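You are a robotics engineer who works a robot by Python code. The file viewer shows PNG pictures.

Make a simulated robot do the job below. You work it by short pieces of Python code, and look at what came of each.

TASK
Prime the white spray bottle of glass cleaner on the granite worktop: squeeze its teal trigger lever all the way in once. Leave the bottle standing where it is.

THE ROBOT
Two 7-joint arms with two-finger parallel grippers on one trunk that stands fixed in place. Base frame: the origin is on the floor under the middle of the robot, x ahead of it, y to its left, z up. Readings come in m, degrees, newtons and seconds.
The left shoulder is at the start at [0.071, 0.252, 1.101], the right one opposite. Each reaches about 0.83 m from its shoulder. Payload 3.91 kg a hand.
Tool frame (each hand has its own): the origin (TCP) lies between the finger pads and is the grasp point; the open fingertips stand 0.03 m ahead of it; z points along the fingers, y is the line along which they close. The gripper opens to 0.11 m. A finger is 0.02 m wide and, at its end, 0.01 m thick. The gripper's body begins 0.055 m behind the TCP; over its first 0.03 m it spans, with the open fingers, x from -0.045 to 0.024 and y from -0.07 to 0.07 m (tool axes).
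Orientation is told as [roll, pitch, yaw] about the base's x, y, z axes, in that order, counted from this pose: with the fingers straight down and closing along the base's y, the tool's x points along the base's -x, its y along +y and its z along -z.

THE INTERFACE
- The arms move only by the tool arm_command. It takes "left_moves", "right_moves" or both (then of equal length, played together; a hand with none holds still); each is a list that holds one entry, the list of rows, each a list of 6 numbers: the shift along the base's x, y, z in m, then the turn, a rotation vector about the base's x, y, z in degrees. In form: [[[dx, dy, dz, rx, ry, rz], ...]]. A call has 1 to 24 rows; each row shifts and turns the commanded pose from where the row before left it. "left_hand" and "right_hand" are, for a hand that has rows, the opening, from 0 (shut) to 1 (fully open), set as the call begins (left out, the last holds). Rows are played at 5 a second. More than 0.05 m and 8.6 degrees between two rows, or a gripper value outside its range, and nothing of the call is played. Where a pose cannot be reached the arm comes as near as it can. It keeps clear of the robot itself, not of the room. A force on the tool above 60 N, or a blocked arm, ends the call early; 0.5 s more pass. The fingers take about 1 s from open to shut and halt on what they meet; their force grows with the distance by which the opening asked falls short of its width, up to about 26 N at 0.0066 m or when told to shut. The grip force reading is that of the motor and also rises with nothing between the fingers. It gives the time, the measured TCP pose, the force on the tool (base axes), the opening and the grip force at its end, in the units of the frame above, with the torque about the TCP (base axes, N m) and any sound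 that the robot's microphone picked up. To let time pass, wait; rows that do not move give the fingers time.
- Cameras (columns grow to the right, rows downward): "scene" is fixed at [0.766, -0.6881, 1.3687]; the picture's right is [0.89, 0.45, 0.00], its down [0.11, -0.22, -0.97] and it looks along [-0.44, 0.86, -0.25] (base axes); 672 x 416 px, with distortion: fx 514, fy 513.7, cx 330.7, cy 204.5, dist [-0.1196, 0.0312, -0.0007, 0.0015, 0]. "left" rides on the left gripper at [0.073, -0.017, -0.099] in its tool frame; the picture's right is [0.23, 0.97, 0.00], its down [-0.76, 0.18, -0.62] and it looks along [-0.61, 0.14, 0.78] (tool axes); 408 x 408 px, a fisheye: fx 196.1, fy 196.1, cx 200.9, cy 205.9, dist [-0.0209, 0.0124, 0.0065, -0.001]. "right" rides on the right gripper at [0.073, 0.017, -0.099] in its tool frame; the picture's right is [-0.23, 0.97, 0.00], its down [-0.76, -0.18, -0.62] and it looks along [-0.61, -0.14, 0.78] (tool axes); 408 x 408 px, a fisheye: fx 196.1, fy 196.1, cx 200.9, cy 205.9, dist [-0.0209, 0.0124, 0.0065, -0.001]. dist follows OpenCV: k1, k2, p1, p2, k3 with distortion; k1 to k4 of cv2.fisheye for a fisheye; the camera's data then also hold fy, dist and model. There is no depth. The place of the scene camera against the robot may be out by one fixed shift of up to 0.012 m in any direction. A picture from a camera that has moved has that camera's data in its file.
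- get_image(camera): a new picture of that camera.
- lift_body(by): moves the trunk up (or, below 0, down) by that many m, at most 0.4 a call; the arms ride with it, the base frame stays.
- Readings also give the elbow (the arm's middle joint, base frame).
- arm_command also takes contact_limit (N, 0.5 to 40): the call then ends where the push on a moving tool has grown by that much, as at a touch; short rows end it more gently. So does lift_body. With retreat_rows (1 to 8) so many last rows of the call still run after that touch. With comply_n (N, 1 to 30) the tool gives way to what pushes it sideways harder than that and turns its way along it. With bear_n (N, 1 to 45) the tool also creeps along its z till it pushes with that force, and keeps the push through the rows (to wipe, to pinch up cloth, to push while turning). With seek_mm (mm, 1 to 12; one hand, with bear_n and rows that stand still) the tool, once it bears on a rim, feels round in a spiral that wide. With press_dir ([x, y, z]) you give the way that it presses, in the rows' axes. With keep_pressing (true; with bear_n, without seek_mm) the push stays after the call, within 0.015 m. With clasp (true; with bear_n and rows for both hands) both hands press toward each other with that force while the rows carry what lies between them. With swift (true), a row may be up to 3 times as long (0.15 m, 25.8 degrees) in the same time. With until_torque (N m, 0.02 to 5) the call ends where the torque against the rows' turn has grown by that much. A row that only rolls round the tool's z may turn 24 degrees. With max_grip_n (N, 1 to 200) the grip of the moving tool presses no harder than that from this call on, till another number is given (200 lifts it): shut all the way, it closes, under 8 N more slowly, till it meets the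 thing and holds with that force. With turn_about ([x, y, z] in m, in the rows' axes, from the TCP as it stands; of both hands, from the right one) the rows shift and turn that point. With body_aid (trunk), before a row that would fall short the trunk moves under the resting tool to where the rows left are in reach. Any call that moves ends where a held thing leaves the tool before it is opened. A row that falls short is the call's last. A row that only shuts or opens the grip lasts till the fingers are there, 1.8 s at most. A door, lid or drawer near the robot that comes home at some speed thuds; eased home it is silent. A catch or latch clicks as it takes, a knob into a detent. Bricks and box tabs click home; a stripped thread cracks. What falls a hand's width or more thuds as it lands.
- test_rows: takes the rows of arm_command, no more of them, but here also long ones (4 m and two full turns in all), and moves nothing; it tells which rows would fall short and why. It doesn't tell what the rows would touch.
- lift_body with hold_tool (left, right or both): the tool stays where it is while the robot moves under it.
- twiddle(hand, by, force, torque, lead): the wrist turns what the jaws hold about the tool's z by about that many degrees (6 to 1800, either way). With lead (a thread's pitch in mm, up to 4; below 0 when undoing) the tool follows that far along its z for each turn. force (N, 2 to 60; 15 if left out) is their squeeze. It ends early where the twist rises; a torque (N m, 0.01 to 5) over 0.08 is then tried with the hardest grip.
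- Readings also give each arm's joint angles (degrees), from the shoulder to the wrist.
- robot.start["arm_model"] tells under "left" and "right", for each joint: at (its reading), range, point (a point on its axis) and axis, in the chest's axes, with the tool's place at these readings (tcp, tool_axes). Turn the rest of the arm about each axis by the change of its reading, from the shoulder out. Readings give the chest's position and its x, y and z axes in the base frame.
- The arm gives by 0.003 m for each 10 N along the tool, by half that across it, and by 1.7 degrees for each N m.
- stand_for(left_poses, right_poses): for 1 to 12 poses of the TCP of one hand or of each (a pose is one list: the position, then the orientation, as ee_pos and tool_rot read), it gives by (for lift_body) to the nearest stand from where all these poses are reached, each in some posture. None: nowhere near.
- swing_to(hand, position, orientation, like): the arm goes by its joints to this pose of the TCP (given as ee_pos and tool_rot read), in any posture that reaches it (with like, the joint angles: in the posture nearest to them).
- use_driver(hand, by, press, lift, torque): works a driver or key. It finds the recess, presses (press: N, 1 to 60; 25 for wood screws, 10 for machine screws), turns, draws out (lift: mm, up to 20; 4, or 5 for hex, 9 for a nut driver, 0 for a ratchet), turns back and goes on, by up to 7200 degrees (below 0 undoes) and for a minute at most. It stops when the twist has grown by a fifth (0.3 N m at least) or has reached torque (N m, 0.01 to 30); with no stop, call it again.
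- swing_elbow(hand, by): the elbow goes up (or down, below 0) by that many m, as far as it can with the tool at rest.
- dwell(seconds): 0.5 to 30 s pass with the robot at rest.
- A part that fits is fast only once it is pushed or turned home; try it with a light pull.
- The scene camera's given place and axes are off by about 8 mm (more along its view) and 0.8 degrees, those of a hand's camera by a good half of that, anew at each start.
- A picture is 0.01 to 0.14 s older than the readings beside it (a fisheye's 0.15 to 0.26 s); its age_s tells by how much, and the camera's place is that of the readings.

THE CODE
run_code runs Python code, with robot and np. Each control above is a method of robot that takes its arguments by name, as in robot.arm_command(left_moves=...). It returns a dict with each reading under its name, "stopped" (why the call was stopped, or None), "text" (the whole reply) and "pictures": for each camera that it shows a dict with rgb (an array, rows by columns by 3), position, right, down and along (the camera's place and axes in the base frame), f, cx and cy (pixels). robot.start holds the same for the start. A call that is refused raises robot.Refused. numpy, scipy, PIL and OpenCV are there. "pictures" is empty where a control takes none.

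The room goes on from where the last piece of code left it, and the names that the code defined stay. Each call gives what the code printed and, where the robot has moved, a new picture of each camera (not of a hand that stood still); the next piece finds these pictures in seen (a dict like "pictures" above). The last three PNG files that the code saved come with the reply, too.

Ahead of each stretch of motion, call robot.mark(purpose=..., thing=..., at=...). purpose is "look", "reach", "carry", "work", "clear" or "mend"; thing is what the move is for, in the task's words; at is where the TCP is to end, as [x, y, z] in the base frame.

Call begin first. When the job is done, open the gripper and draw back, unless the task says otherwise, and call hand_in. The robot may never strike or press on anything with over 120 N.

Request:
begin()

```text
The code runs in /workdir/runs/start0.
time_s: 0.0
left_ee_pos: [0.2277, 0.2865, 1.2353]
left_tool_rot: [0.0, -0.1, -0.1]
left_contact_force: [0.3, 0.6, 0.6]
left_wrist_torque: [0.02, -0.01, 0.01]
left_gripper_width: 0.1101
left_gripper_force: 0.1
left_joint angles: [48.7, 130.8, 34.0, 122.4, -25.1, 103.4, -132.7]
left_elbow: [0.022, 0.49, 1.3265]
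right_ee_pos: [0.4335, -0.3448, 1.1638]
right_tool_rot: [0.0, 0.0, -0.1]
right_contact_force: [-0.7, 0.1, 0.3]
right_wrist_torque: [0.01, 0.03, -0.02]
right_gripper_width: 0.11
right_gripper_force: 0.0
right_joint angles: [7.2, 127.5, 45.2, 101.6, -52.7, 97.5, -143.9]
right_elbow: [0.1744, -0.5027, 1.2949]
trunk travel left (down, up): [-0.365, 0.149]
chest position: [0.0541, 0.0004, 1.1104]
chest axes: [[0.8684, 0.0, -0.4958], [0.0, 1.0, 0.0], [0.4958, 0.0, 0.8684]]
at 0 s; pictures: scene, right, left
```

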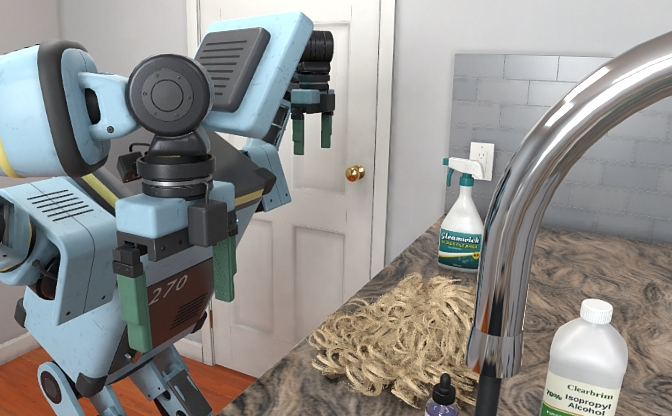

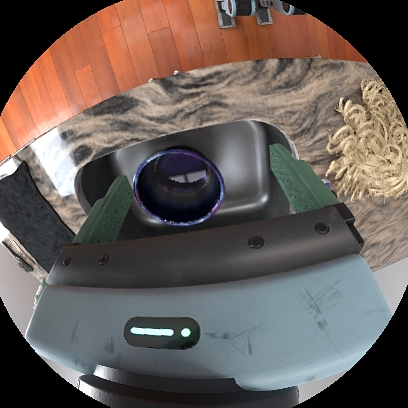

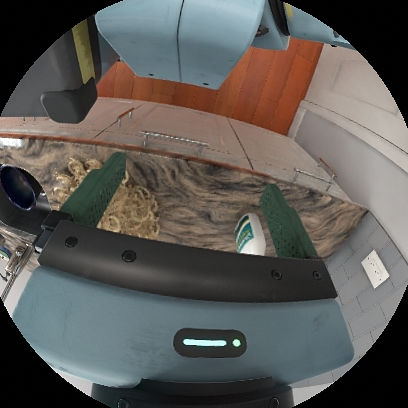

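```python
import cv2, json
from PIL import Image
S=robot.start
print(S.keys())
for k,v in S['pictures'].items():
    print(k,{a:(b if a!='rgb' else b.shape) for a,b in v.items()})
print(S['arm_model'])
def crop(p,x0,y0,x1,y1,s,name):
    im=Image.fromarray(p['rgb'] if isinstance(p,dict) else p).crop((x0,y0,x1,y1)).resize(((x1-x0)*s,(y1-y0)*s),Image.BICUBIC); im.save(name)
P0=S['pictures']
crop(P0['scene'],410,135,520,285,7,'a.png')
crop(P0['left'],200,180,300,280,8,'b.png')
```

```text
dict_keys(['stopped', 'text', 'time_s', 'left_ee_pos', 'left_tool_rot', 'left_contact_force', 'left_wrist_torque', 'left_gripper_width', 'left_gripper_force', 'left_joint angles', 'left_elbow', 'right_ee_pos', 'right_tool_rot', 'right_contact_force', 'right_wrist_torque', 'right_gripper_width', 'right_gripper_force', 'right_joint angles', 'right_elbow', 'trunk travel left (down, up)', 'chest position', 'chest axes', 'pictures', 'arm_model'])
scene {'position': array([ 0.766 , -0.6881,  1.3687]), 'right': array([0.8905, 0.4549, 0.    ]), 'down': array([ 0.1148, -0.2246, -0.9677]), 'along': array([-0.4402,  0.8617, -0.2523]), 'f': 514.0, 'cx': 330.7, 'cy': 204.5, 'fy': 513.7, 'dist': array([-0.1196,  0.0312, -0.0007,  0.0015,  0.    ]), 'model': 'radial', 'age_s': 0.129, 'rgb': (416, 672, 3)}
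right {'position': array([ 0.3598, -0.3268,  1.2622]), 'right': array([2.276e-01, 9.737e-01, 1.000e-04]), 'down': array([ 0.7606, -0.1778,  0.6244]), 'along': array([ 0.608 , -0.142 , -0.7811]), 'f': 196.1, 'cx': 200.9, 'cy': 205.9, 'fy': 196.1, 'dist': array([-0.0209,  0.0124,  0.0065, -0.001 ]), 'model': 'fisheye', 'age_s': 0.165, 'rgb': (408, 408, 3)}
left {'position': array([0.1531, 0.2688, 1.3333]), 'right': array([-2.273e-01,  9.739e-01, -3.000e-04]), 'down': array([0.7624, 0.1782, 0.6221]), 'along': array([ 0.6059,  0.1412, -0.783 ]), 'f': 196.1, 'cx': 200.9, 'cy': 205.9, 'fy': 196.1, 'dist': array([-0.0209,  0.0124,  0.0065, -0.001 ]), 'model': 'fisheye', 'age_s': 0.165, 'rgb': (408, 408, 3)}
{'left': {'at': [48.66, 130.84, 34.01, 122.45, -25.05, 103.45, -132.69], 'range': [[-66.0, 170.0], [-23.0, 147.0], [-147.0, 147.0], [2.0, 144.0], [-164.0, 164.0], [-115.0, 115.0], [-172.0, 172.0]], 'point': [[0.02, 0.182, 0.0], [0.02, 0.252, 0.0], [-0.029, 0.3275, 0.0431], [-0.1365, 0.4928, 0.1708], [-0.1003, 0.4358, 0.2483], [-0.0047, 0.2866, 0.3589], [0.0225, 0.2866, 0.3111]], 'axis': [[0.0, -1.0, 0.0], [0.6605, 0.0, 0.7508], [0.491, -0.7566, -0.4319], [0.8403, 0.5421, 0.0057], [-0.4573, 0.7146, -0.5294], [0.638, 0.6783, 0.3644], [-0.4961, 0.0002, 0.8682]], 'slides': [False, False, False, False, False, False, False], 'tcp': [0.0895, 0.2865, 0.1939], 'tool_axes': [[-0.8682, -0.0004, -0.4961], [-0.0003, 1.0, -0.0004], [0.4961, -0.0002, -0.8682]]}, 'right': {'at': [7.17, 127.49, 45.23, 101.63, -52.73, 97.54, -143.92], 'range': [[-66.0, 170.0], [-23.0, 147.0], [-147.0, 147.0], [2.0, 144.0], [-164.0, 164.0], [-115.0, 115.0], [-172.0, 172.0]], 'point': [[0.02, -0.182, 0.0], [0.02, -0.252, 0.0], [0.0124, -0.3312, 0.0603], [0.0136, -0.5031, 0.2204], [0.0772, -0.4665, 0.2923], [0.209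, -0.3447, 0.3992], [0.2363, -0.3447, 0.3515]], 'axis': [[0.0, -1.0, 0.0], [-0.9922, 0.0, -0.1247], [-0.0759, -0.7935, 0.6039], [-0.774, 0.4287, 0.4659], [0.631, 0.5831, 0.5118], [-0.5104, 0.8088, -0.2922], [0.4965, -0.0003, -0.8681]], 'slides': [False, False, False, False, False, False, False], 'tcp': [0.3033, -0.3447, 0.2343], 'tool_axes': [[-0.8681, 0.001, -0.4965], [0.001, 1.0, 0.0002], [0.4965, -0.0003, -0.8681]]}}
at 0 s; pictures: a.png, b.png
```

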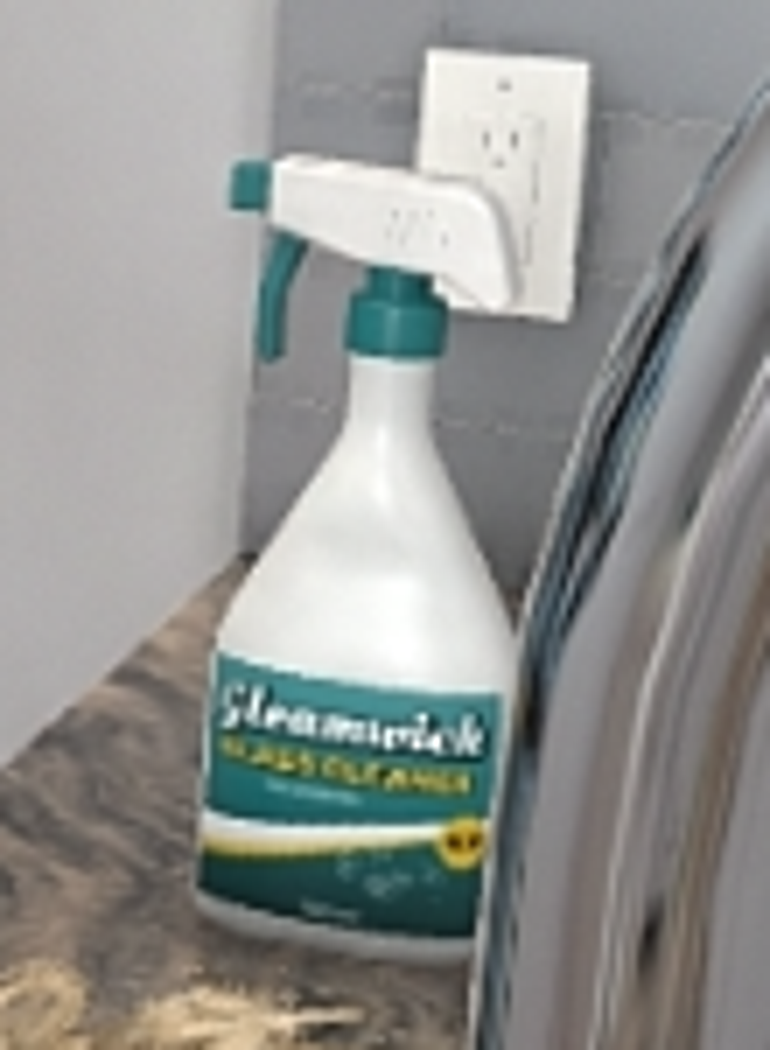

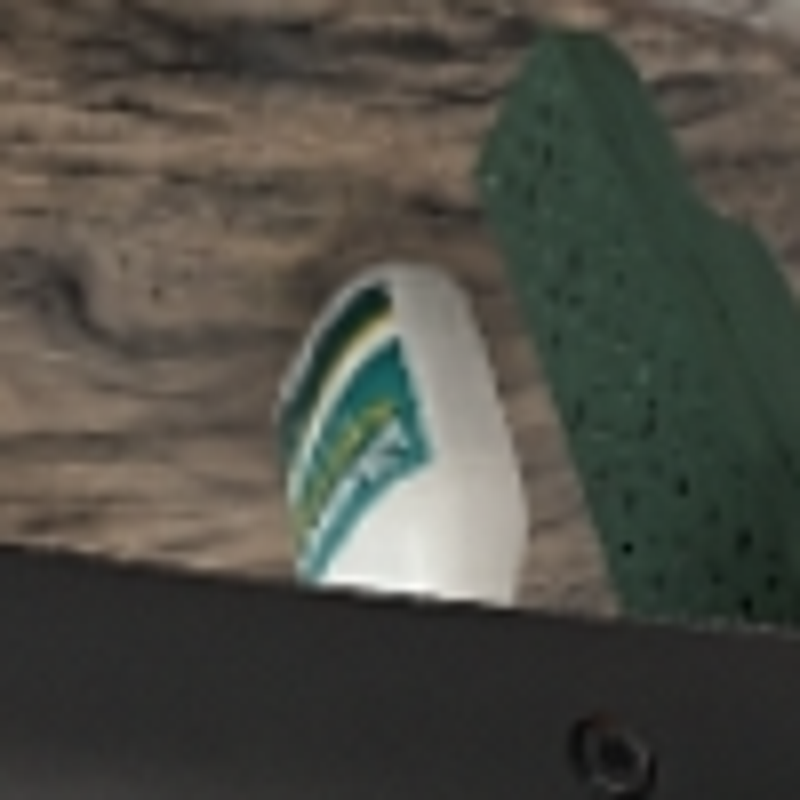

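```python
def ray(p,u,v):
    K=np.array([[p['f'],0,p['cx']],[0,p['fy'],p['cy']],[0,0,1.]])
    pt=np.array([[[u,v]]],float)
    if p['model']=='fisheye': n=cv2.fisheye.undistortPoints(pt,K,np.array(p['dist'],float))[0,0]
    else: n=cv2.undistortPoints(pt,K,np.array(p['dist'],float))[0,0]
    d=n[0]*np.array(p['right'])+n[1]*np.array(p['down'])+np.array(p['along'])
    return np.array(p['position'],float),d/np.linalg.norm(d)
def proj(p,X):
    X=np.atleast_2d(np.array(X,float))-np.array(p['position'])
    c=np.stack([X@p['right'],X@p['down'],X@p['along']],1)
    K=np.array([[p['f'],0,p['cx']],[0,p['fy'],p['cy']],[0,0,1.]])
    if p['model']=='fisheye':
        r=np.hypot(c[:,0],c[:,1]);th=np.arctan2(r,c[:,2]);k=p['dist']
        td=th*(1+k[0]*th**2+k[1]*th**4+k[2]*th**6+k[3]*th**8)
        return np.stack([p['cx']+p['f']*td*c[:,0]/r,p['cy']+p['fy']*td*c[:,1]/r],1)
    return cv2.projectPoints(c,np.zeros(3),np.zeros(3),K,np.array(p['dist'],float))[0][:,0]
def tri(rays):
    A=np.zeros((3,3));b=np.zeros(3)
    for o,d in rays:
        M=np.eye(3)-np.outer(d,d);A+=M;b+=M@o
    X=np.linalg.solve(A,b)
    return X,[float(np.linalg.norm(np.cross(X-o,d))) for o,d in rays]
def onz(r,z):
    o,d=r; return o+d*(z-o[2])/d[2]
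np.set_printoptions(precision=4,suppress=True)
sc=P0['scene'];L=P0['left'];R=P0['right']
def sp(x,y): return (410+(x+.5)/7-.5,135+(y+.5)/7-.5)
def lp(x,y): return (200+(x+.5)/8-.5,180+(y+.5)/8-.5)
print('label bottom left',tri([ray(sc,*sp(197,890)),ray(L,*lp(388,282))]))
print('label top left',tri([ray(sc,*sp(217,652)),ray(L,*lp(432,460))]))
for z in (0.84,0.86,0.88,0.9,0.92):
    print(z,onz(ray(sc,*sp(350,950)),z),onz(ray(L,*lp(310,340)),z), 'edge',onz(ray(sc,300,339),z),onz(ray(sc,440,216),z),onz(ray(L,200,160),z),onz(ray(R,200,68),z))
crop(sc,0,0,672,416,2,'a.png');crop(L,0,0,408,408,3,'b.png');crop(R,0,0,408,408,3,'c.png')
```

```text
label bottom left (array([0.4679, 0.4778, 0.9211]), [0.004573982450434859, 0.004573982450434806])
label top left (array([0.4687, 0.4773, 1.0077]), [0.0031304973649143083, 0.003130497364914021])
0.84 [0.4855 0.6396 0.84  ] [0.5753 0.5015 0.84  ] edge [0.2835 0.1182 0.84  ] [0.2888 1.1517 0.84  ] [0.3782 0.3186 0.84  ] [ 0.3456 -0.3253  0.84  ]
0.86 [0.4961 0.5893 0.86  ] [0.5582 0.4921 0.86  ] edge [0.3018 0.0877 0.86  ] [0.3069 1.0821 0.86  ] [0.369  0.3166 0.86  ] [ 0.3463 -0.3254  0.86  ]
0.88 [0.5067 0.5391 0.88  ] [0.5411 0.4826 0.88  ] edge [0.32   0.0572 0.88  ] [0.3249 1.0125 0.88  ] [0.3599 0.3146 0.88  ] [ 0.3469 -0.3254  0.88  ]
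0.9 [0.5174 0.4889 0.9   ] [0.524  0.4732 0.9   ] edge [0.3383 0.0267 0.9   ] [0.343  0.9429 0.9   ] [0.3508 0.3126 0.9   ] [ 0.3476 -0.3255  0.9   ]
0.92 [0.528  0.4387 0.92  ] [0.5069 0.4638 0.92  ] edge [ 0.3565 -0.0038  0.92  ] [0.361  0.8733 0.92  ] [0.3417 0.3106 0.92  ] [ 0.3483 -0.3256  0.92  ]
at 0 s; pictures: a.png, b.png, c.png
```

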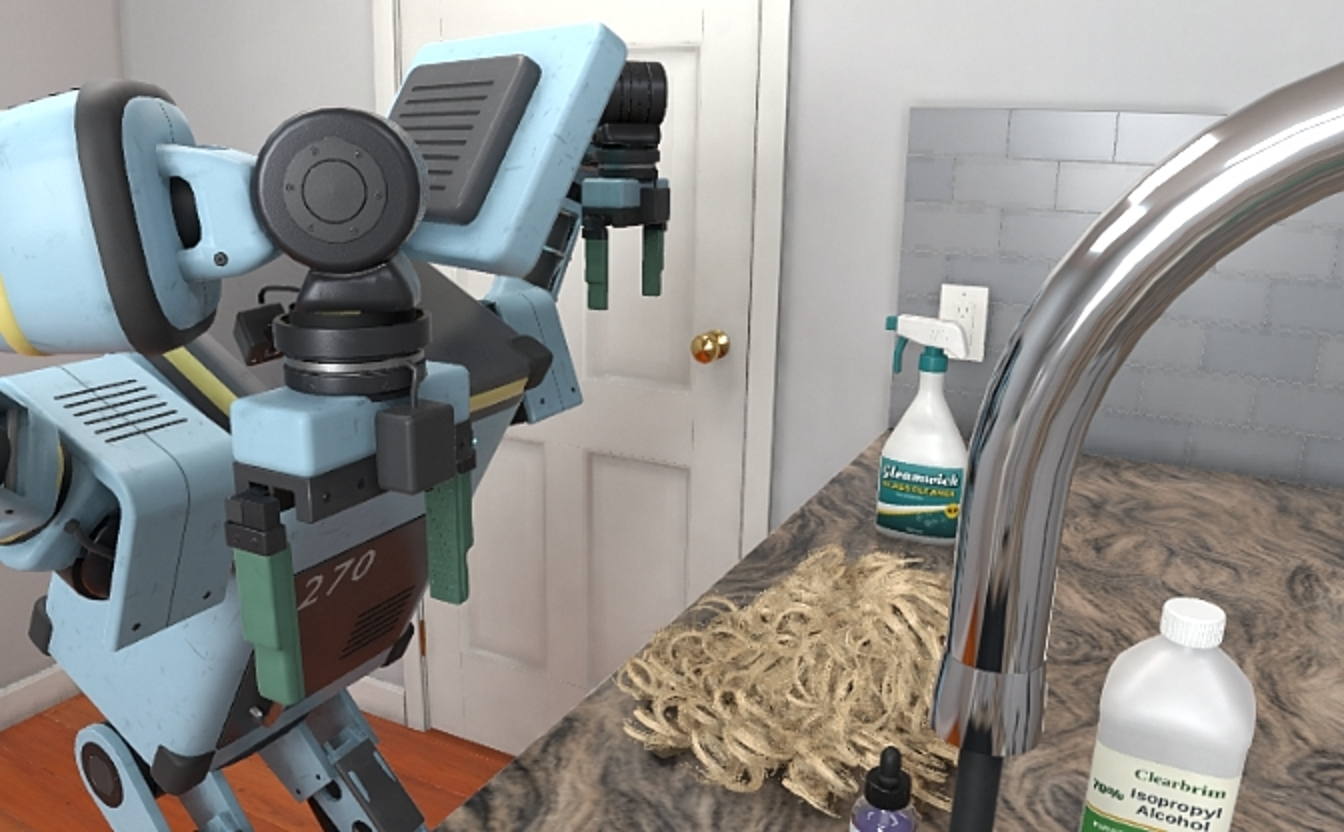

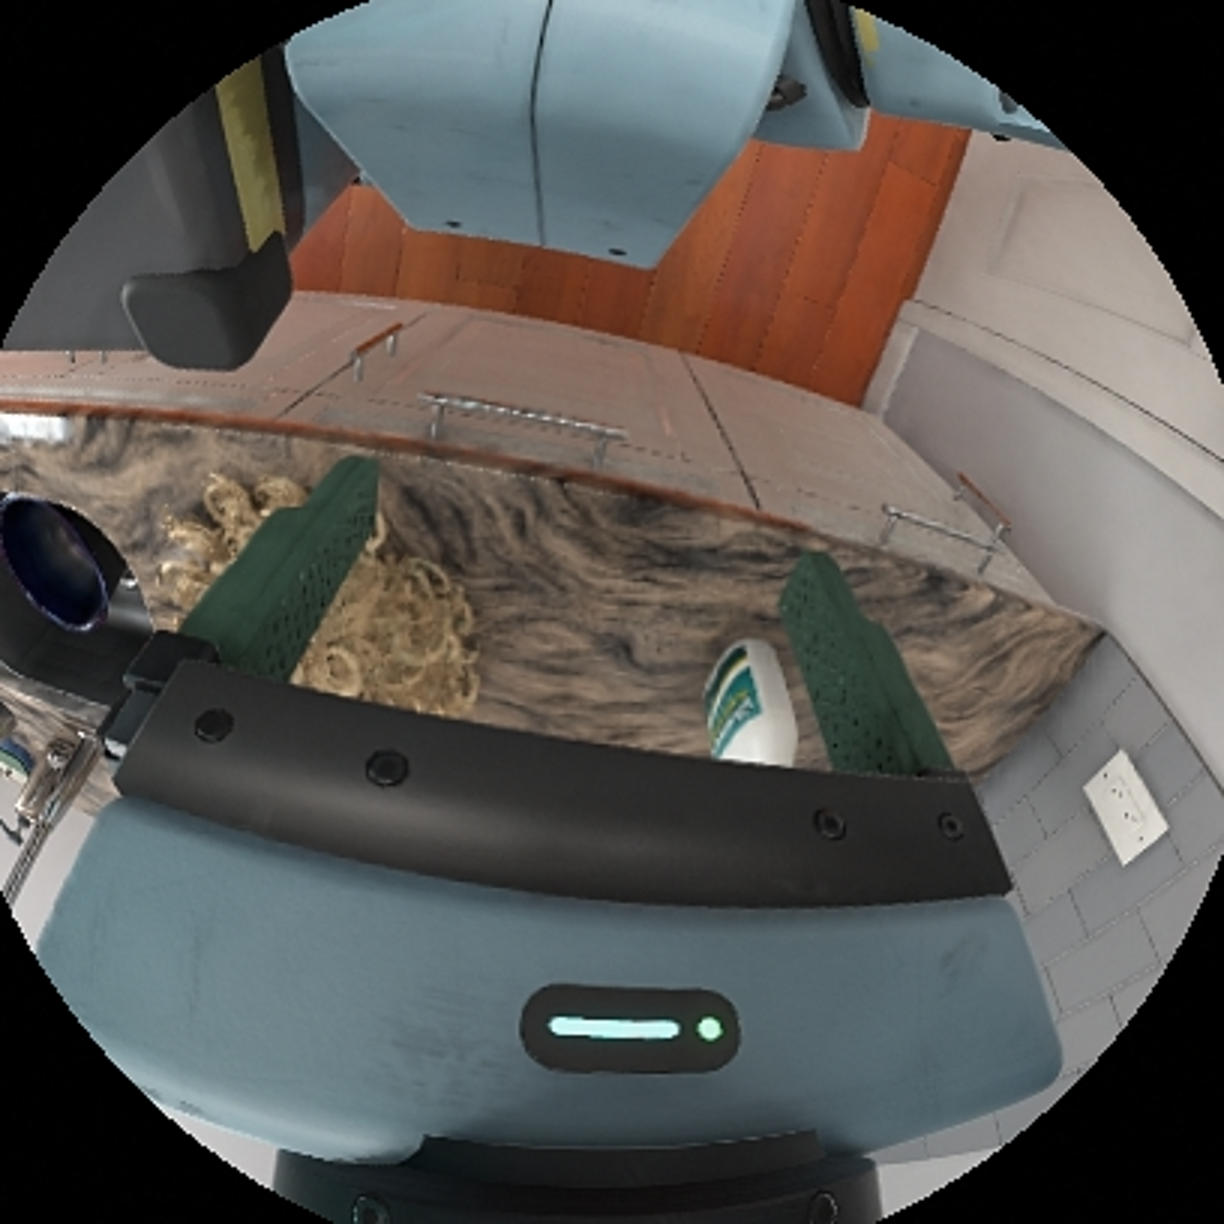

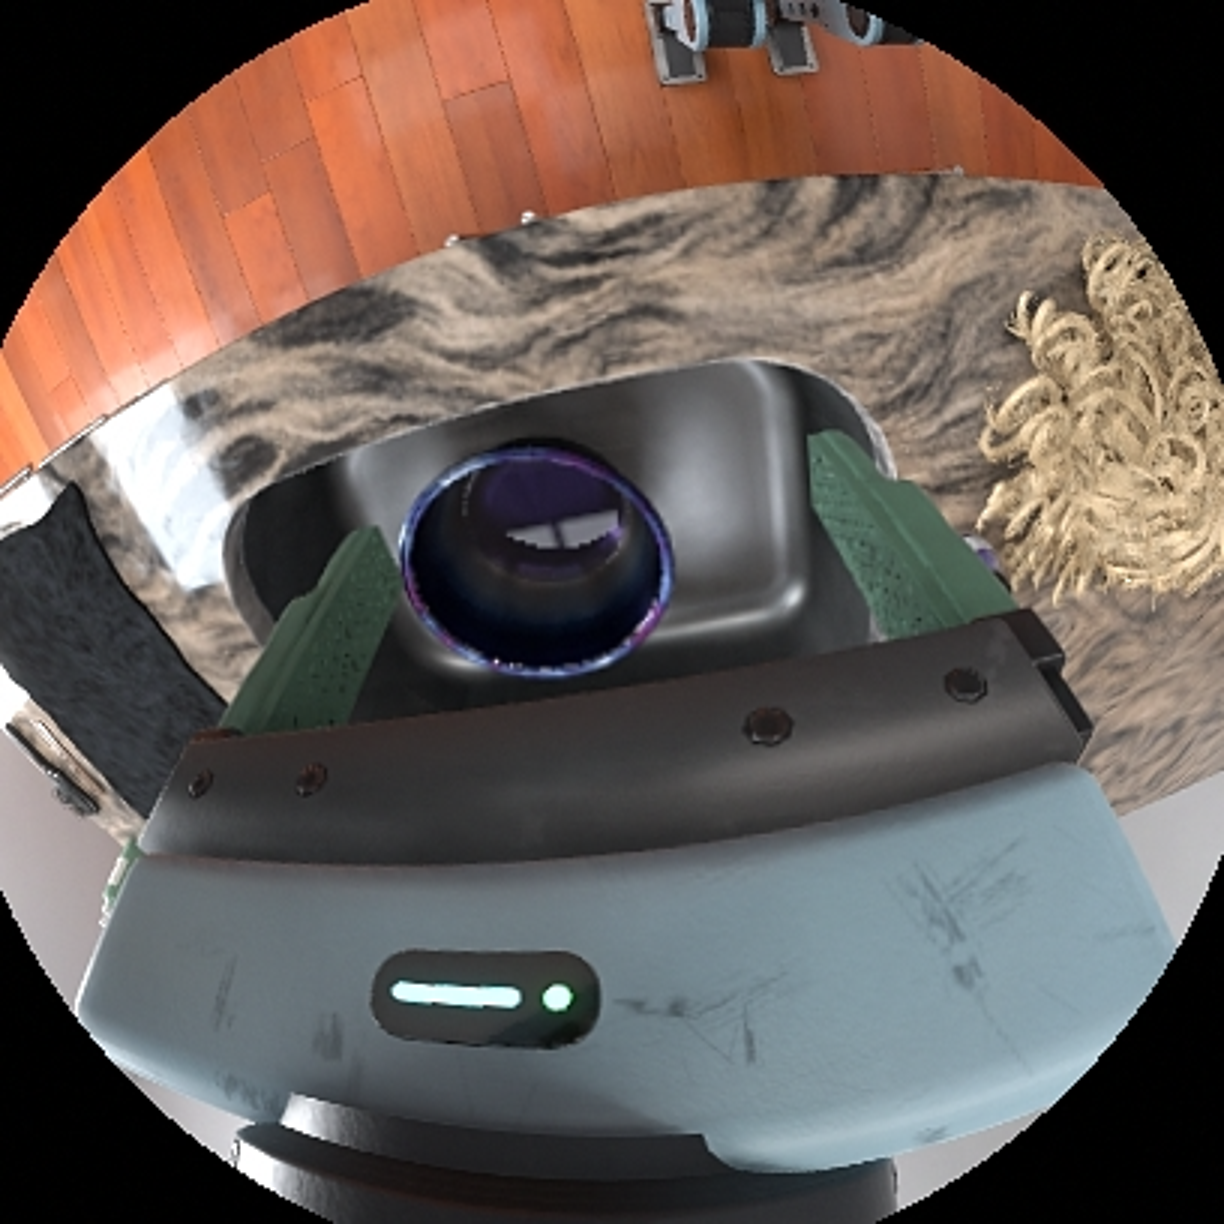

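```python
def avg(cam,n=8):
    ims=[];p=None
    for i in range(n):
        r=robot.get_image(camera=cam); p=r['pictures'][cam]; ims.append(p['rgb'].astype(float))
    p=dict(p);p['rgb']=np.clip(np.mean(ims,0),0,255).astype(np.uint8);return p
sc=avg('scene');L=avg('left')
crop(sc,435,150,495,205,16,'a.png');crop(L,220,200,280,260,14,'b.png')
def ony(r,y):
    o,d=r; return o+d*(y-o[1])/d[1]
for n,(x,y) in dict(noz=(230,183),top=(290,155),rear=(520,300),trigtop=(290,235),trigtip=(270,360),trigfront=(257,310),colL=(347,325),colR=(447,330),colbot=(396,357),neckL=(350,390),neckR=(432,392),neckbot=(390,425),baseL=(195,915),base=(350,940)).items():
    print(n,ony(ray(sc,*sp(x,y)),0.495))
```

```text
noz [0.4577 0.495  1.1643]
top [0.4777 0.495  1.1754]
rear [0.5571 0.495  1.1335]
trigtop [0.4792 0.495  1.1483]
trigtip [0.4748 0.495  1.1048]
trigfront [0.4694 0.495  1.1217]
colL [0.5003 0.495  1.1195]
colR [0.5339 0.495  1.1211]
colbot [0.5175 0.495  1.1103]
neckL [0.5027 0.495  1.0974]
neckR [0.5303 0.495  1.0996]
neckbot [0.517  0.495  1.0868]
baseL [0.46   0.495  0.9011]
base [0.5158 0.495  0.9013]
at 0 s; pictures: a.png, b.png
```

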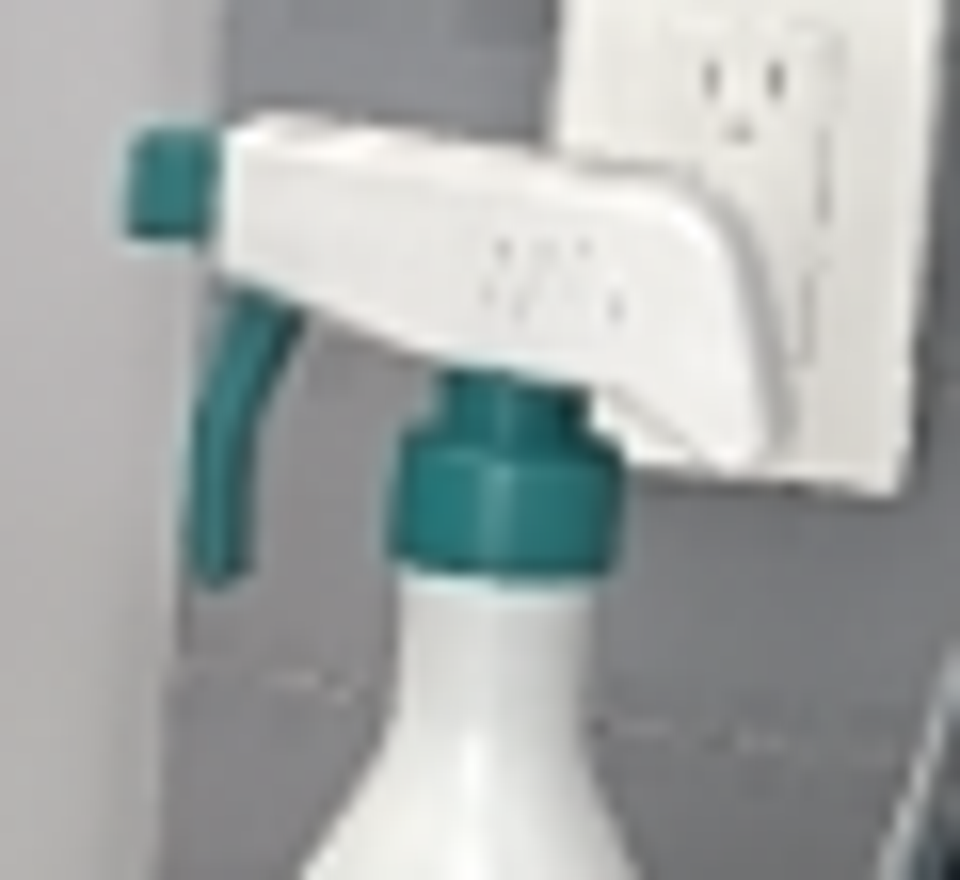

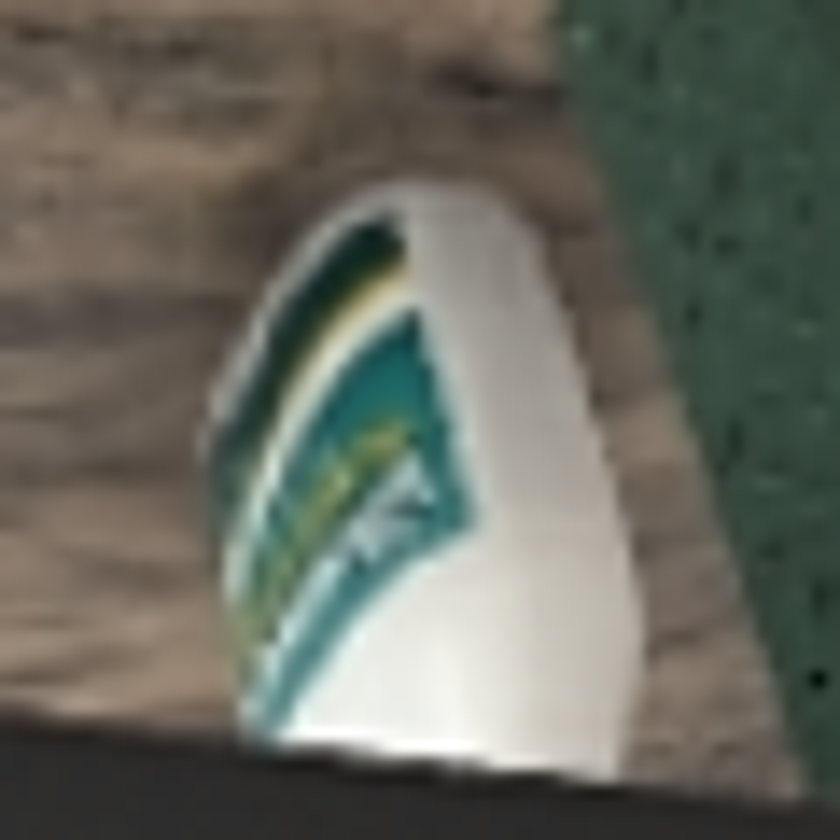

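```python
from scipy.spatial.transform import Rotation as Ro, Slerp
from scipy.interpolate import CubicSpline
R0=np.diag([-1.,1,-1])
def rpy2R(r): return Ro.from_euler('xyz',r,degrees=True).as_matrix()@R0
def R2rpy(Rm): return Ro.from_matrix(Rm@R0.T).as_euler('xyz',degrees=True)
def frame(z,x):
    z=np.array(z,float);z/=np.linalg.norm(z);x=np.array(x,float);x-=z*(x@z);x/=np.linalg.norm(x);return np.stack([x,np.cross(z,x),z],1)
def rows_from(ps,Rs):
    return [[*map(float,ps[i+1]-ps[i]),*map(float,Ro.from_matrix(Rs[i+1]@Rs[i].T).as_rotvec(degrees=True))] for i in range(len(ps)-1)]
p0=np.array(S['left_ee_pos']);Rs0=rpy2R(S['left_tool_rot'])
opts={'A':frame([0,-1,0],[0,0,-1]),'B':frame([0,-1,0],[0,0,1]),'C':frame([0,1,0],[0,0,-1]),'D':frame([0,1,0],[0,0,1])}
for k,Rg in opts.items():
    if k in 'AB': W=np.array([p0,[0.32,0.49,1.22],[0.43,0.61,1.16],[0.5,0.60,1.115]])
    else: W=np.array([p0,[0.33,0.31,1.2],[0.43,0.34,1.15],[0.5,0.39,1.115]])
    t=np.linspace(0,1,19);ps=CubicSpline([0,.45,.8,1],W)(t);Rs=Slerp([0,1],Ro.from_matrix([Rs0,Rg]))(t).as_matrix()
    rows=rows_from(ps,Rs)+[[0,(0.495-W[-1,1])/3,0,0,0,0]]*3
    r=robot.test_rows(left_moves=[rows]);print(k,R2rpy(Rg),r['text'],'\n')
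```

```text
solution.py:74: UserWarning: Gimbal lock detected. Setting third angle to zero since it is not possible to uniquely determine all angles.
A [-90. -90.   0.] left hand would fall short: row 8, 9, 10, 11, 12, 13, 14, 15, 16, 17 (row 8: joint 6, 7 at its end (1 is at the shoulder); short by 0.023 m and 5.0 degrees; another posture of the arm reaches the last pose; with body_aid the robot looks for a place from which the rows are in reach) 

B [-90.  90.   0.] left hand would fall short: row 8, 9, 10, 11, 12, 13, 14, 15, 16 (row 8: joint 2, 6 at its end (1 is at the shoulder); short by 0.022 m and 5.0 degrees; another posture of the arm reaches the last pose; with body_aid the robot looks for a place from which the rows are in reach) 

C [ 90. -90.   0.] left hand would fall short: row 13, 14, 15, 16, 17, 18 (row 13: joint 2, 6 at its end (1 is at the shoulder); short by 0.012 m and 4.0 degrees; another posture of the arm reaches the last pose; with body_aid the robot looks for a place from which the rows are in reach) 

D [90. 90.  0.] left hand would fall short: row 7, 8, 9, 10, 11, 12, 13, 14, 15, 16, 17, 18, 19, 20, 21 (row 7: joint 2, 6 at its end (1 is at the shoulder); short by 0.007 m and 4.0 degrees; another posture of the arm reaches the last pose; with body_aid the robot looks for a place from which the rows are in reach)
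at 0 s; pictures: scene
```

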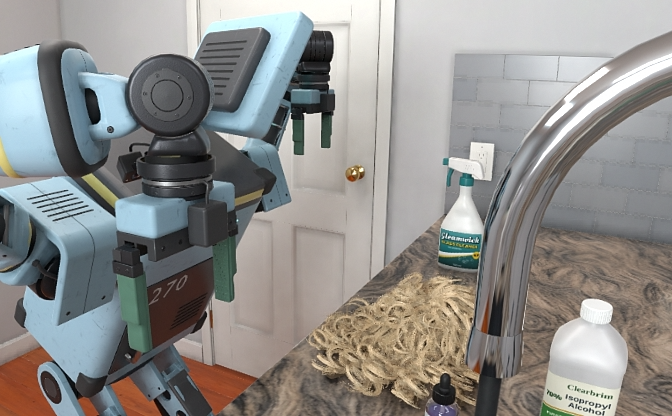

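```python
import warnings;warnings.filterwarnings('ignore')
from scipy.optimize import least_squares
AM=S['arm_model']['left'];q0=np.array(AM['at']);rng=np.array(AM['range']);PT=np.array(AM['point']);AX=np.array(AM['axis']);AX/=np.linalg.norm(AX,axis=1)[:,None]
Cp=np.array(S['chest position']);CA=np.array(S['chest axes']).T
def fk(q,full=False):
    Rm=np.eye(3);t=np.zeros(3);pts=[]
    for i in range(7):
        pts.append(Rm@PT[i]+t)
        Ri=Ro.from_rotvec(AX[i]*np.radians(q[i]-q0[i])).as_matrix()
        t=Rm@(PT[i]-Ri@PT[i])+t;Rm=Rm@Ri
    p=CA@(Rm@np.array(AM['tcp'])+t)+Cp;Rt=CA@Rm@np.array(AM['tool_axes']).T
    return (p,Rt,np.array(pts)@CA.T+Cp) if full else (p,Rt)
print(fk(q0,True))
def ik(p,Rg,qi,w=0.0003):
    def f(q):
        a,b=fk(q);return np.r_[(a-p)*10,Ro.from_matrix(b@Rg.T).as_rotvec()*3,w*(q-qi)]
    s=least_squares(f,np.clip(qi,rng[:,0]+3.1,rng[:,1]-3.1),bounds=(rng[:,0]+3,rng[:,1]-3));return s.x,np.linalg.norm(s.fun[:6])
rs=np.random.default_rng(0)
for k,Rg in opts.items():
    out=[]
    for qi in [q0]+[rs.uniform(rng[:,0],rng[:,1]) for _ in range(6)]:
        q,e=ik(np.array([0.5,0.495,1.113]),Rg,qi)
        if e<0.01: print(k,q.round(0),'elbow',fk(q,True)[2][3].round(2),'dq',np.abs(q-q0).max().round())
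```

```text
(array([0.228 , 0.2869, 1.2344]), array([[-0.9999, -0.0005,  0.0004],
       [-0.0004,  1.    , -0.0002],
       [-0.0004, -0.0002, -0.9999]]), array([[0.0715, 0.1824, 1.1005],
       [0.0715, 0.2524, 1.1005],
       [0.0503, 0.3279, 1.1622],
       [0.0202, 0.4932, 1.3264],
       [0.0901, 0.4362, 1.3758],
       [0.228 , 0.287 , 1.4244],
       [0.2279, 0.287 , 1.3694]]))
A [ 144.   64. -134.   48.   19.  112.   80.] elbow [0.23 0.54 1.15] dq 213.0
A [-50. 112.  74.  48.   6. 110.  88.] elbow [0.22 0.55 1.12] dq 221.0
A [ -35.  116.   45.   48. -161. -112. -100.] elbow [0.23 0.54 1.15] dq 215.0
B [ -35.  116.   45.   48.   19.  112. -100.] elbow [0.23 0.54 1.15] dq 84.0
B [ 98.  64. -45.  48. -19. 112. -77.] elbow [0.23 0.54 1.06] dq 79.0
B [ 98.  64. -44.  48. -19. 112. -77.] elbow [0.23 0.54 1.06] dq 79.0
B [ 98.  64. -45.  48. -19. 112. -77.] elbow [0.23 0.54 1.06] dq 79.0
C [  78.  -20.   28.  106. -104.  -59.   34.] elbow [0.33 0.15 0.91] dq 167.0
C [  73.   29.  -16.  106.  116.  112. -140.] elbow [0.29 0.41 0.91] dq 141.0
D [ 73.  -8.  16. 106.  86.  72.  32.] elbow [0.32 0.21 0.88] dq 165.0
D [ 70.   9.   2. 106.  99.  91.  33.] elbow [0.31 0.31 0.87] dq 166.0
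at 0 s; pictures: none, as the robot has not moved
```

```python
def lp2(x,y): return (220+(x+.5)/14-.5,200+(y+.5)/14-.5)
for z,pts in ((1.006,[(472,530),(400,568),(350,622),(300,695),(275,735)]),(0.919,[(395,210),(340,245),(290,310),(240,395),(215,460)]),(0.909,[(200,430),(260,310),(330,220),(400,183),(480,185),(530,225)])):
    print(z,[onz(ray(L,*lp2(*p)),z)[:2].round(4).tolist() for p in pts])
print('outlet',tri([ray(sc,*sp(500,185)),ray(L,1125/3,808/3)]))
print('corner',onz(ray(L,1105/3,632/3),0.907),onz(ray(L,985/3,775/3),0.907))
for a in (-10,-5,0,5,10):
  for pit in (0,10,20):
    Rg=frame([np.sin(np.radians(a))*np.cos(np.radians(pit)),-np.cos(np.radians(a))*np.cos(np.radians(pit)),-np.sin(np.radians(pit))],[0,0,1])
    best=None
    for qi in ([-50,112,74,48,6,100,-92],[100,64,-60,48,-10,100,-80],[30,130,0,50,0,100,-90]):
        def f(q):
            p,b=fk(q);return np.r_[(p-[0.5,0.5,1.113])*100,Ro.from_matrix(b@Rg.T).as_rotvec()*30,0.003*(q[5]-90)]
        s=least_squares(f,qi,bounds=(rng[:,0],rng[:,1]+[0,0,0,0,0,20,0]));print(a,pit,s.x.round(0),end=' | ')
    print()
```

```text
1.006 [[0.4757, 0.4808], [0.488, 0.4714], [0.5042, 0.4679], [0.5266, 0.4666], [0.5394, 0.4663]]
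0.919 [[0.4739, 0.4811], [0.4855, 0.4732], [0.505, 0.4694], [0.5311, 0.4676], [0.5514, 0.4692]]
0.909 [[0.5525, 0.4674], [0.5149, 0.4678], [0.4874, 0.4735], [0.4745, 0.4844], [0.4711, 0.5017], [0.4791, 0.5171]]
outlet (array([0.4633, 0.9656, 1.1002]), [0.007854764703937984, 0.00785476470393799])
corner [0.3584 0.9825 0.907 ] [0.6479 0.9801 0.907 ]
-10 0 [-59. 123.  91.  30.  -0. 128. -88.] | -10 0 [121.  57. -89.  30.  -0. 128. -88.] | -10 0 [-59. 123.  91.  30.  -0. 128. -88.] | 
-10 10 [-48. 123.  70.  30.  -0. 127. -96.] | -10 10 [ 132.   57. -110.   30.   -0.  127.  -96.] | -10 10 [-48. 123.  70.  30.  -0. 127. -96.] | 
-10 20 [ -36.  124.   49.   34.   -0.  124. -104.] | -10 20 [ 144.   56. -131.   34.   -0.  124. -104.] | -10 20 [ -36.  124.   49.   34.   -0.  124. -104.] | 
-5 0 [-59. 117.  90.  39.  -0. 119. -88.] | -5 0 [121.  63. -90.  39.  -0. 119. -88.] | -5 0 [-59. 117.  90.  39.  -0. 119. -88.] | 
-5 10 [-45. 118.  67.  39.  -0. 119. -95.] | -5 10 [ 135.   62. -113.   39.   -0.  119.  -95.] | -5 10 [-45. 118.  67.  39.  -0. 119. -95.] | 
-5 20 [ -31.  120.   46.   41.   -0.  117. -102.] | -5 20 [ 149.   60. -134.   41.   -0.  117. -102.] | -5 20 [ -31.  120.   46.   41.   -0.  117. -102.] | 
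0 0 [-59. 112.  90.  46.  -0. 112. -88.] | 0 0 [121.  68. -90.  46.  -0. 112. -88.] | 0 0 [-59. 112.  90.  46.  -0. 112. -88.] | 
0 10 [-41. 114.  65.  46.  -0. 111. -94.] | 0 10 [ 139.   66. -115.   46.   -0.  111.  -94.] | 0 10 [-41. 114.  65.  46.  -0. 111. -94.] | 
0 20 [ -26.  117.   42.   48.   -0.  110. -100.] | 0 20 [ 154.   63. -138.   48.   -0.  110. -100.] | 0 20 [ -26.  117.   42.   48.   -0.  110. -100.] | 
5 0 [-58. 108.  90.  53.  -0. 104. -88.] | 5 0 [122.  72. -90.  53.  -0. 104. -88.] | 5 0 [-58. 108.  90.  53.  -0. 104. -88.] | 
5 10 [-36. 110.  61.  53.  -0. 104. -93.] | 5 10 [ 144.   70. -119.   53.   -0.  104.  -93.] | 5 10 [-36. 110.  61.  53.  -0. 104. -93.] | 
5 20 [-20. 114.  38.  54.  -0. 103. -98.] | 5 20 [ 160.   66. -142.   54.   -0.  103.  -98.] | 5 20 [-20. 114.  38.  54.  -0. 103. -98.] | 
10 0 [-58. 104.  89.  58.  -0.  97. -88.] | 10 0 [122.  76. -91.  58.  -0.  97. -88.] | 10 0 [-58. 104.  89.  58.  -0.  97. -88.] | 
10 10 [-30. 107.  55.  59.  -0.  97. -92.] | 10 10 [ 150.   73. -125.   59.   -0.   97.  -92.] | 10 10 [-30. 107.  55.  59.  -0.  97. -92.] | 
10 20 [-13. 112.  32.  59.  -0.  96. -96.] | 10 20 [ 166.   68. -147.   59.   -1.   96.  -95.] | 10 20 [-13. 112.  32.  59.  -0.  96. -96.] |
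at 0 s; pictures: none, as the robot has not moved
```

```python
def RB(a,pit,roll=0):
    a,pit=np.radians([a,pit]);return frame([np.sin(a)*np.cos(pit),-np.cos(a)*np.cos(pit),-np.sin(pit)],[0,0,1])@Ro.from_euler('z',roll,degrees=True).as_matrix()
for p,a,pit in (([0.5,0.6,1.115],0,0),([0.5,0.55,1.115],0,0),([0.5,0.51,1.113],0,0),([0.5,0.5,1.113],-3,5),([0.5,0.5,1.113],-6,5),([0.5,0.5,1.113],-10,5),([0.5,0.5,1.113],-20,5)):
    r=robot.stand_for(left_poses=[[*p,*map(float,R2rpy(RB(a,pit)))]]);print(p,a,pit,r['text'])
for p,a,pit in (([0.39,0.52,1.2],60,35),([0.40,0.55,1.17],50,25),([0.42,0.57,1.15],40,20),([0.46,0.56,1.12],25,8),([0.48,0.53,1.115],12,5),([0.49,0.50,1.113],0,5),([0.49,0.49,1.113],-3,5)):
  for qi in (q0,np.array([-10,120,40,70,0,100,-100.])):
    q,e=ik(np.array(p),RB(a,pit),qi);print(p,a,pit,q.round(0),round(e,4),fk(q,True)[2][3].round(2))
```

```text
[0.5, 0.6, 1.115] 0 0 by: None
[0.5, 0.55, 1.115] 0 0 by: None
[0.5, 0.51, 1.113] 0 0 by: None
[0.5, 0.5, 1.113] -3 5 by: None
[0.5, 0.5, 1.113] -6 5 by: None
[0.5, 0.5, 1.113] -10 5 by: None
[0.5, 0.5, 1.113] -20 5 by: None
[0.39, 0.52, 1.2] 60 35 [ 56. 144. -40. 104.   9.  53. -75.] 0.0002 [-0.02  0.47  1.34]
[0.39, 0.52, 1.2] 60 35 [ 56. 144. -40. 104.   9.  53. -75.] 0.0004 [-0.02  0.46  1.34]
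[0.4, 0.55, 1.17] 50 25 [ 57. 131. -44.  95.  13.  61. -89.] 0.0002 [-0.    0.52  1.29]
[0.4, 0.55, 1.17] 50 25 [ -6.  76.  77.  95. -55.  82. -37.] 0.0004 [0.05 0.58 1.05]
[0.42, 0.57, 1.15] 40 20 [ 51. 119. -38.  82.  11.  73. -93.] 0.0002 [0.04 0.55 1.25]
[0.42, 0.57, 1.15] 40 20 [ -6.  80.  68.  82. -42.  84. -55.] 0.0003 [0.06 0.58 1.07]
[0.46, 0.56, 1.12] 25 8 [ 18.  98.   8.  65.   0.  88. -90.] 0.0003 [0.11 0.58 1.14]
[0.46, 0.56, 1.12] 25 8 [ -6.  93.  41.  65.  -8.  89. -84.] 0.0002 [0.11 0.58 1.12]
[0.48, 0.53, 1.115] 12 5 [ -13.  110.   20.   56.   18.  102. -102.] 0.0006 [0.18 0.56 1.17]
[0.48, 0.53, 1.115] 12 5 [-20. 106.  36.  56.  11. 101. -97.] 0.0001 [0.17 0.57 1.15]
[0.49, 0.5, 1.113] 0 5 [ -27.  116.   33.   50.   18.  112. -103.] 0.0013 [0.22 0.54 1.17]
[0.49, 0.5, 1.113] 0 5 [ -29.  115.   39.   50.   15.  112. -101.] 0.0002 [0.22 0.55 1.16]
[0.49, 0.49, 1.113] -3 5 [-37. 113.  55.  50.   9. 112. -97.] 0.0062 [0.22 0.55 1.15]
[0.49, 0.49, 1.113] -3 5 [-38. 113.  58.  50.   7. 112. -96.] 0.0036 [0.22 0.55 1.14]
at 0 s; pictures: scene
```

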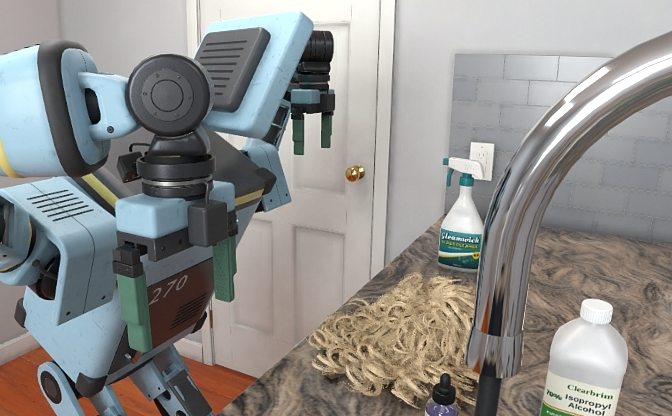

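```python
from scipy.spatial.transform import RotationSpline
def path(Wp,WR,ns):
    T=np.r_[0,np.cumsum(ns)];t=np.arange(T[-1]+1)
    if len(Wp)==2:
        return np.linspace(Wp[0],Wp[1],T[-1]+1),Slerp(T,Ro.from_matrix(WR))(t).as_matrix()
    return CubicSpline(T,np.array(Wp),bc_type='natural')(t),RotationSpline(T,Ro.from_matrix(WR))(t).as_matrix()
for af,yf in ((8,0.5),(4,0.5),(0,0.5),(0,0.485),(-3,0.485),(-6,0.485),(-10,0.485)):
    ps,Rs=path([p0,[0.39,0.52,1.2],[0.46,0.56,1.12],[0.495,yf,1.113]],[Rs0,RB(60,35),RB(25,8),RB(af,5)],[13,6,5])
    print(af,yf,robot.test_rows(left_moves=[rows_from(ps,Rs)])['text'])
print(Ro.from_matrix(RB(60,35)@Rs0.T).magnitude()*57.3)
for k in 'CD':
    print(k,robot.stand_for(left_poses=[[0.5,y,1.113,*map(float,R2rpy(opts[k]))] for y in (0.42,0.5)])['text'])
for p,a,pit in (([0.39,0.52,1.2],60,35),([0.46,0.56,1.12],25,8),([0.48,0.53,1.115],12,5),([0.49,0.50,1.113],5,5),([0.49,0.485,1.113],0,5)):
    r=robot.stand_for(left_poses=[[*p,*map(float,R2rpy(RB(a,pit)))]]);print(p,a,pit,r['text'])
```

```text
8 0.5 every row is in reach
4 0.5 every row is in reach
0 0.5 every row is in reach
0 0.485 every row is in reach
-3 0.485 every row is in reach
-6 0.485 left hand would fall short: row 24 (row 24: joint 6 at its end (1 is at the shoulder); short by 0.005 m and 2.0 degrees; another posture of the arm reaches the last pose; with body_aid the robot looks for a place from which the rows are in reach)
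-10 0.485 left hand would fall short: row 23, 24 (row 23: joint 6 at its end (1 is at the shoulder); short by 0.006 m and 2.0 degrees; no clear posture reaches the last pose from here; it does with the tool turned by [0.0, -1.0, 15.0] degrees about the base axes; with body_aid the robot looks for a place from which the rows are in reach)
153.56745213350248
C by: 0.0
D by: 0.0
[0.39, 0.52, 1.2] 60 35 by: 0.0
[0.46, 0.56, 1.12] 25 8 by: 0.0
[0.48, 0.53, 1.115] 12 5 by: 0.0
[0.49, 0.5, 1.113] 5 5 by: 0.0
[0.49, 0.485, 1.113] 0 5 by: 0.0
at 0 s; pictures: scene
```

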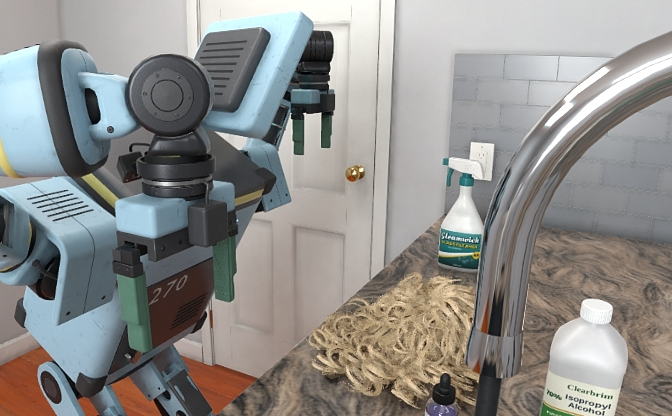

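```python
B0=np.array([0.522,0.497])
def bottle_pts(c=B0,yaw=0,dz=0):
    P=[]
    for z in np.arange(0.907,1.135,0.004):
        a=np.interp(z,[0.9,1.01,1.085,1.108,1.11,1.135],[.055,.055,.015,.014,.017,.017]);b=np.interp(z,[0.9,1.01,1.085,1.108,1.11,1.135],[.031,.031,.015,.014,.017,.017])
        for t in np.linspace(0,6.28,24):P.append([a*np.cos(t),b*np.sin(t),z])
    for x in np.arange(-0.06,0.041,0.004):
        lo=np.interp(x,[-.06,-.045,-.01,.015,.035,.04],[1.156,1.152,1.141,1.141,1.131,1.133])
        for z in np.linspace(lo,1.176,6):
            for y in (-.013,0,.013):P.append([x,y,z])
    for z in np.arange(1.104,1.15,0.003):
        for y in (-.006,.006):P.append([-0.047,y,z])
    P=np.array(P)@Ro.from_euler('z',yaw,degrees=True).as_matrix().T;return P+[*c,dz]
boxes={'f+':([-.011,.055,-.055],[.011,.07,.03]),'f-':([-.011,-.07,-.055],[.011,-.055,.03]),'body':([-.045,-.07,-.12],[.024,.07,-.055]),'cam':([.03,-.045,-.14],[.1,.01,-.08])}
def clear(p,Rm,BP):
    Q=(BP-p)@Rm;return {k:round(float(np.linalg.norm(np.maximum(np.maximum(np.array(a)-Q,Q-np.array(b)),0),axis=1).min()),4) for k,(a,b) in boxes.items()}
camR=Rs0.T@np.stack([L['right'],L['down'],L['along']],1);camp=Rs0.T@(L['position']-p0)
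def camat(p,Rm):
    c=dict(L);c['position']=p+Rm@camp;c['right'],c['down'],c['along']=(Rm@camR).T;return c
BP=bottle_pts()
pre=np.array([0.455,0.575,1.125]);Rpre=RB(28,12)
qp,e=ik(pre,Rpre,np.array([5,108,20,65,0,90,-95.]));print(qp,e)
for t in np.linspace(0,1,13):
    p,Rm=fk(q0+(qp-q0)*t);c=camat(p,Rm)
    print(round(t,2),p,Rm[:,2].round(2),min(clear(p,Rm,BP).values()),'cam',c['position'].round(2),proj(c,[[.465,.497,1.165],[.56,.497,1.14]]).round().tolist())
```

```text
[ 14.7038  92.3957  23.6722  64.5136 -13.9756  88.7528 -80.7381] 0.0003273350573390783
0.0 [0.228  0.2869 1.2344] [ 0. -0. -1.] 0.2545 cam [0.15 0.27 1.33] [[275.0, 292.0], [253.0, 300.0]]
0.08 [0.249  0.2915 1.2447] [-0.01 -0.14 -0.99] 0.2356 cam [0.18 0.28 1.35] [[269.0, 301.0], [245.0, 309.0]]
0.17 [0.2711 0.2999 1.2534] [-0.02 -0.28 -0.96] 0.2153 cam [0.2  0.3  1.36] [[260.0, 311.0], [234.0, 317.0]]
0.25 [0.2943 0.3125 1.26  ] [-0.02 -0.41 -0.91] 0.1938 cam [0.23 0.32 1.37] [[248.0, 319.0], [219.0, 324.0]]
0.33 [0.3182 0.3291 1.2635] [-0.01 -0.53 -0.85] 0.1717 cam [0.26 0.34 1.37] [[234.0, 326.0], [202.0, 328.0]]
0.42 [0.3423 0.3496 1.2633] [ 0.01 -0.64 -0.77] 0.1497 cam [0.29 0.37 1.38] [[218.0, 328.0], [181.0, 328.0]]
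0.5 [0.366  0.3739 1.2589] [ 0.04 -0.73 -0.68] 0.124 cam [0.32 0.4  1.37] [[201.0, 325.0], [159.0, 323.0]]
0.58 [0.3886 0.4017 1.2496] [ 0.08 -0.8  -0.59] 0.0949 cam [0.35 0.44 1.36] [[184.0, 315.0], [137.0, 310.0]]
0.67 [0.4094 0.4325 1.2352] [ 0.14 -0.85 -0.5 ] 0.0666 cam [0.38 0.48 1.35] [[171.0, 295.0], [117.0, 287.0]]
0.75 [0.4273 0.4658 1.2155] [ 0.21 -0.89 -0.41] 0.044 cam [0.4  0.52 1.32] [[166.0, 261.0], [103.0, 252.0]]
0.83 [0.4415 0.5011 1.1903] [ 0.29 -0.9  -0.33] 0.0115 cam [0.42 0.56 1.3 ] [[176.0, 212.0], [101.0, 205.0]]
0.92 [0.451  0.5378 1.16  ] [ 0.37 -0.89 -0.26] 0.0166 cam [0.43 0.61 1.26] [[206.0, 156.0], [119.0, 150.0]]
1.0 [0.455 0.575 1.125] [ 0.46 -0.86 -0.21] 0.0498 cam [0.43 0.65 1.22] [[249.0, 113.0], [158.0, 100.0]]
at 0 s; pictures: none, as the robot has not moved
```

```python
W1=np.array([0.345,0.51,1.175]);R1=RB(33,27)
ps,Rs=path([p0,W1,pre],[Rs0,R1,Rpre],[18,6])
# even turning on each leg
Rs=np.concatenate([Slerp([0,18],Ro.from_matrix([Rs0,R1]))(np.arange(19)).as_matrix(),Slerp([0,6],Ro.from_matrix([R1,Rpre]))(np.arange(1,7)).as_matrix()])
rows=rows_from(ps,Rs);print(np.linalg.norm(np.array(rows)[:,3:],axis=1).max(),robot.test_rows(left_moves=[rows])['text'])
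q=q0.copy()
for i in range(0,25,2):
    q,e=ik(ps[i],Rs[i],q);c=camat(ps[i],Rs[i])
    print(i,ps[i],q.round(),round(e,3),min(clear(ps[i],Rs[i],BP).values()),c['position'].round(2),proj(c,[[.465,.497,1.165],[.56,.497,1.14],[.475,.497,1.105]]).round().tolist())
```

```text
7.3386518636160405 every row is in reach
0 [0.2277 0.2865 1.2353] [  49.  131.   34.  122.  -25.  104. -133.] 0.0 0.2553 [0.15 0.27 1.33] [[275.0, 291.0], [254.0, 300.0], [267.0, 270.0]]
2 [0.232  0.3125 1.2323] [  52.  126.   26.  120.  -24.  105. -125.] 0.0 0.2376 [0.17 0.29 1.34] [[239.0, 316.0], [216.0, 321.0], [236.0, 293.0]]
4 [0.2369 0.3384 1.229 ] [  57.  122.   17.  117.  -23.  106. -116.] 0.0 0.2293 [0.18 0.32 1.34] [[197.0, 330.0], [173.0, 331.0], [200.0, 307.0]]
6 [0.2432 0.3642 1.2252] [  64.  118.    6.  114.  -22.  106. -108.] 0.0 0.2095 [0.2  0.35 1.34] [[153.0, 332.0], [129.0, 329.0], [162.0, 310.0]]
8 [0.2514 0.3896 1.2205] [  71.  118.   -6.  111.  -21.  104. -102.] 0.0 0.1745 [0.22 0.39 1.34] [[110.0, 319.0], [87.0, 313.0], [126.0, 300.0]]
10 [0.2622 0.4148 1.2147] [ 76. 120. -18. 108. -19. 101. -98.] 0.0 0.1448 [0.24 0.42 1.34] [[74.0, 292.0], [51.0, 283.0], [95.0, 279.0]]
12 [0.2764 0.4395 1.2076] [ 79. 122. -27. 104. -16.  96. -94.] 0.0 0.1279 [0.26 0.46 1.33] [[50.0, 251.0], [28.0, 241.0], [75.0, 248.0]]
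14 [0.2944 0.4636 1.1987] [ 79. 123. -35. 102. -13.  91. -90.] 0.0 0.0964 [0.28 0.49 1.32] [[45.0, 202.0], [22.0, 191.0], [70.0, 212.0]]
16 [0.3171 0.4872 1.188 ] [ 78. 124. -40.  99.  -9.  84. -84.] 0.0 0.0693 [0.31 0.53 1.3 ] [[64.0, 153.0], [37.0, 141.0], [82.0, 177.0]]
18 [0.345 0.51  1.175] [ 76. 123. -44.  98.  -6.  77. -79.] 0.0 0.0426 [0.33 0.56 1.29] [[109.0, 116.0], [73.0, 101.0], [112.0, 151.0]]
20 [0.3784 0.5321 1.1597] [ 74. 115. -43.  89.  -6.  79. -81.] 0.0 0.0305 [0.36 0.6  1.27] [[147.0, 114.0], [94.0, 102.0], [140.0, 155.0]]
22 [0.4157 0.5537 1.1428] [ 71. 104. -38.  78.  -9.  82. -81.] 0.0 0.0437 [0.4  0.63 1.24] [[196.0, 113.0], [122.0, 101.0], [176.0, 159.0]]
24 [0.455 0.575 1.125] [ 78.  88. -34.  65. -20.  90. -77.] 0.0 0.0499 [0.43 0.65 1.22] [[249.0, 113.0], [158.0, 100.0], [219.0, 161.0]]
at 0 s; pictures: scene
```

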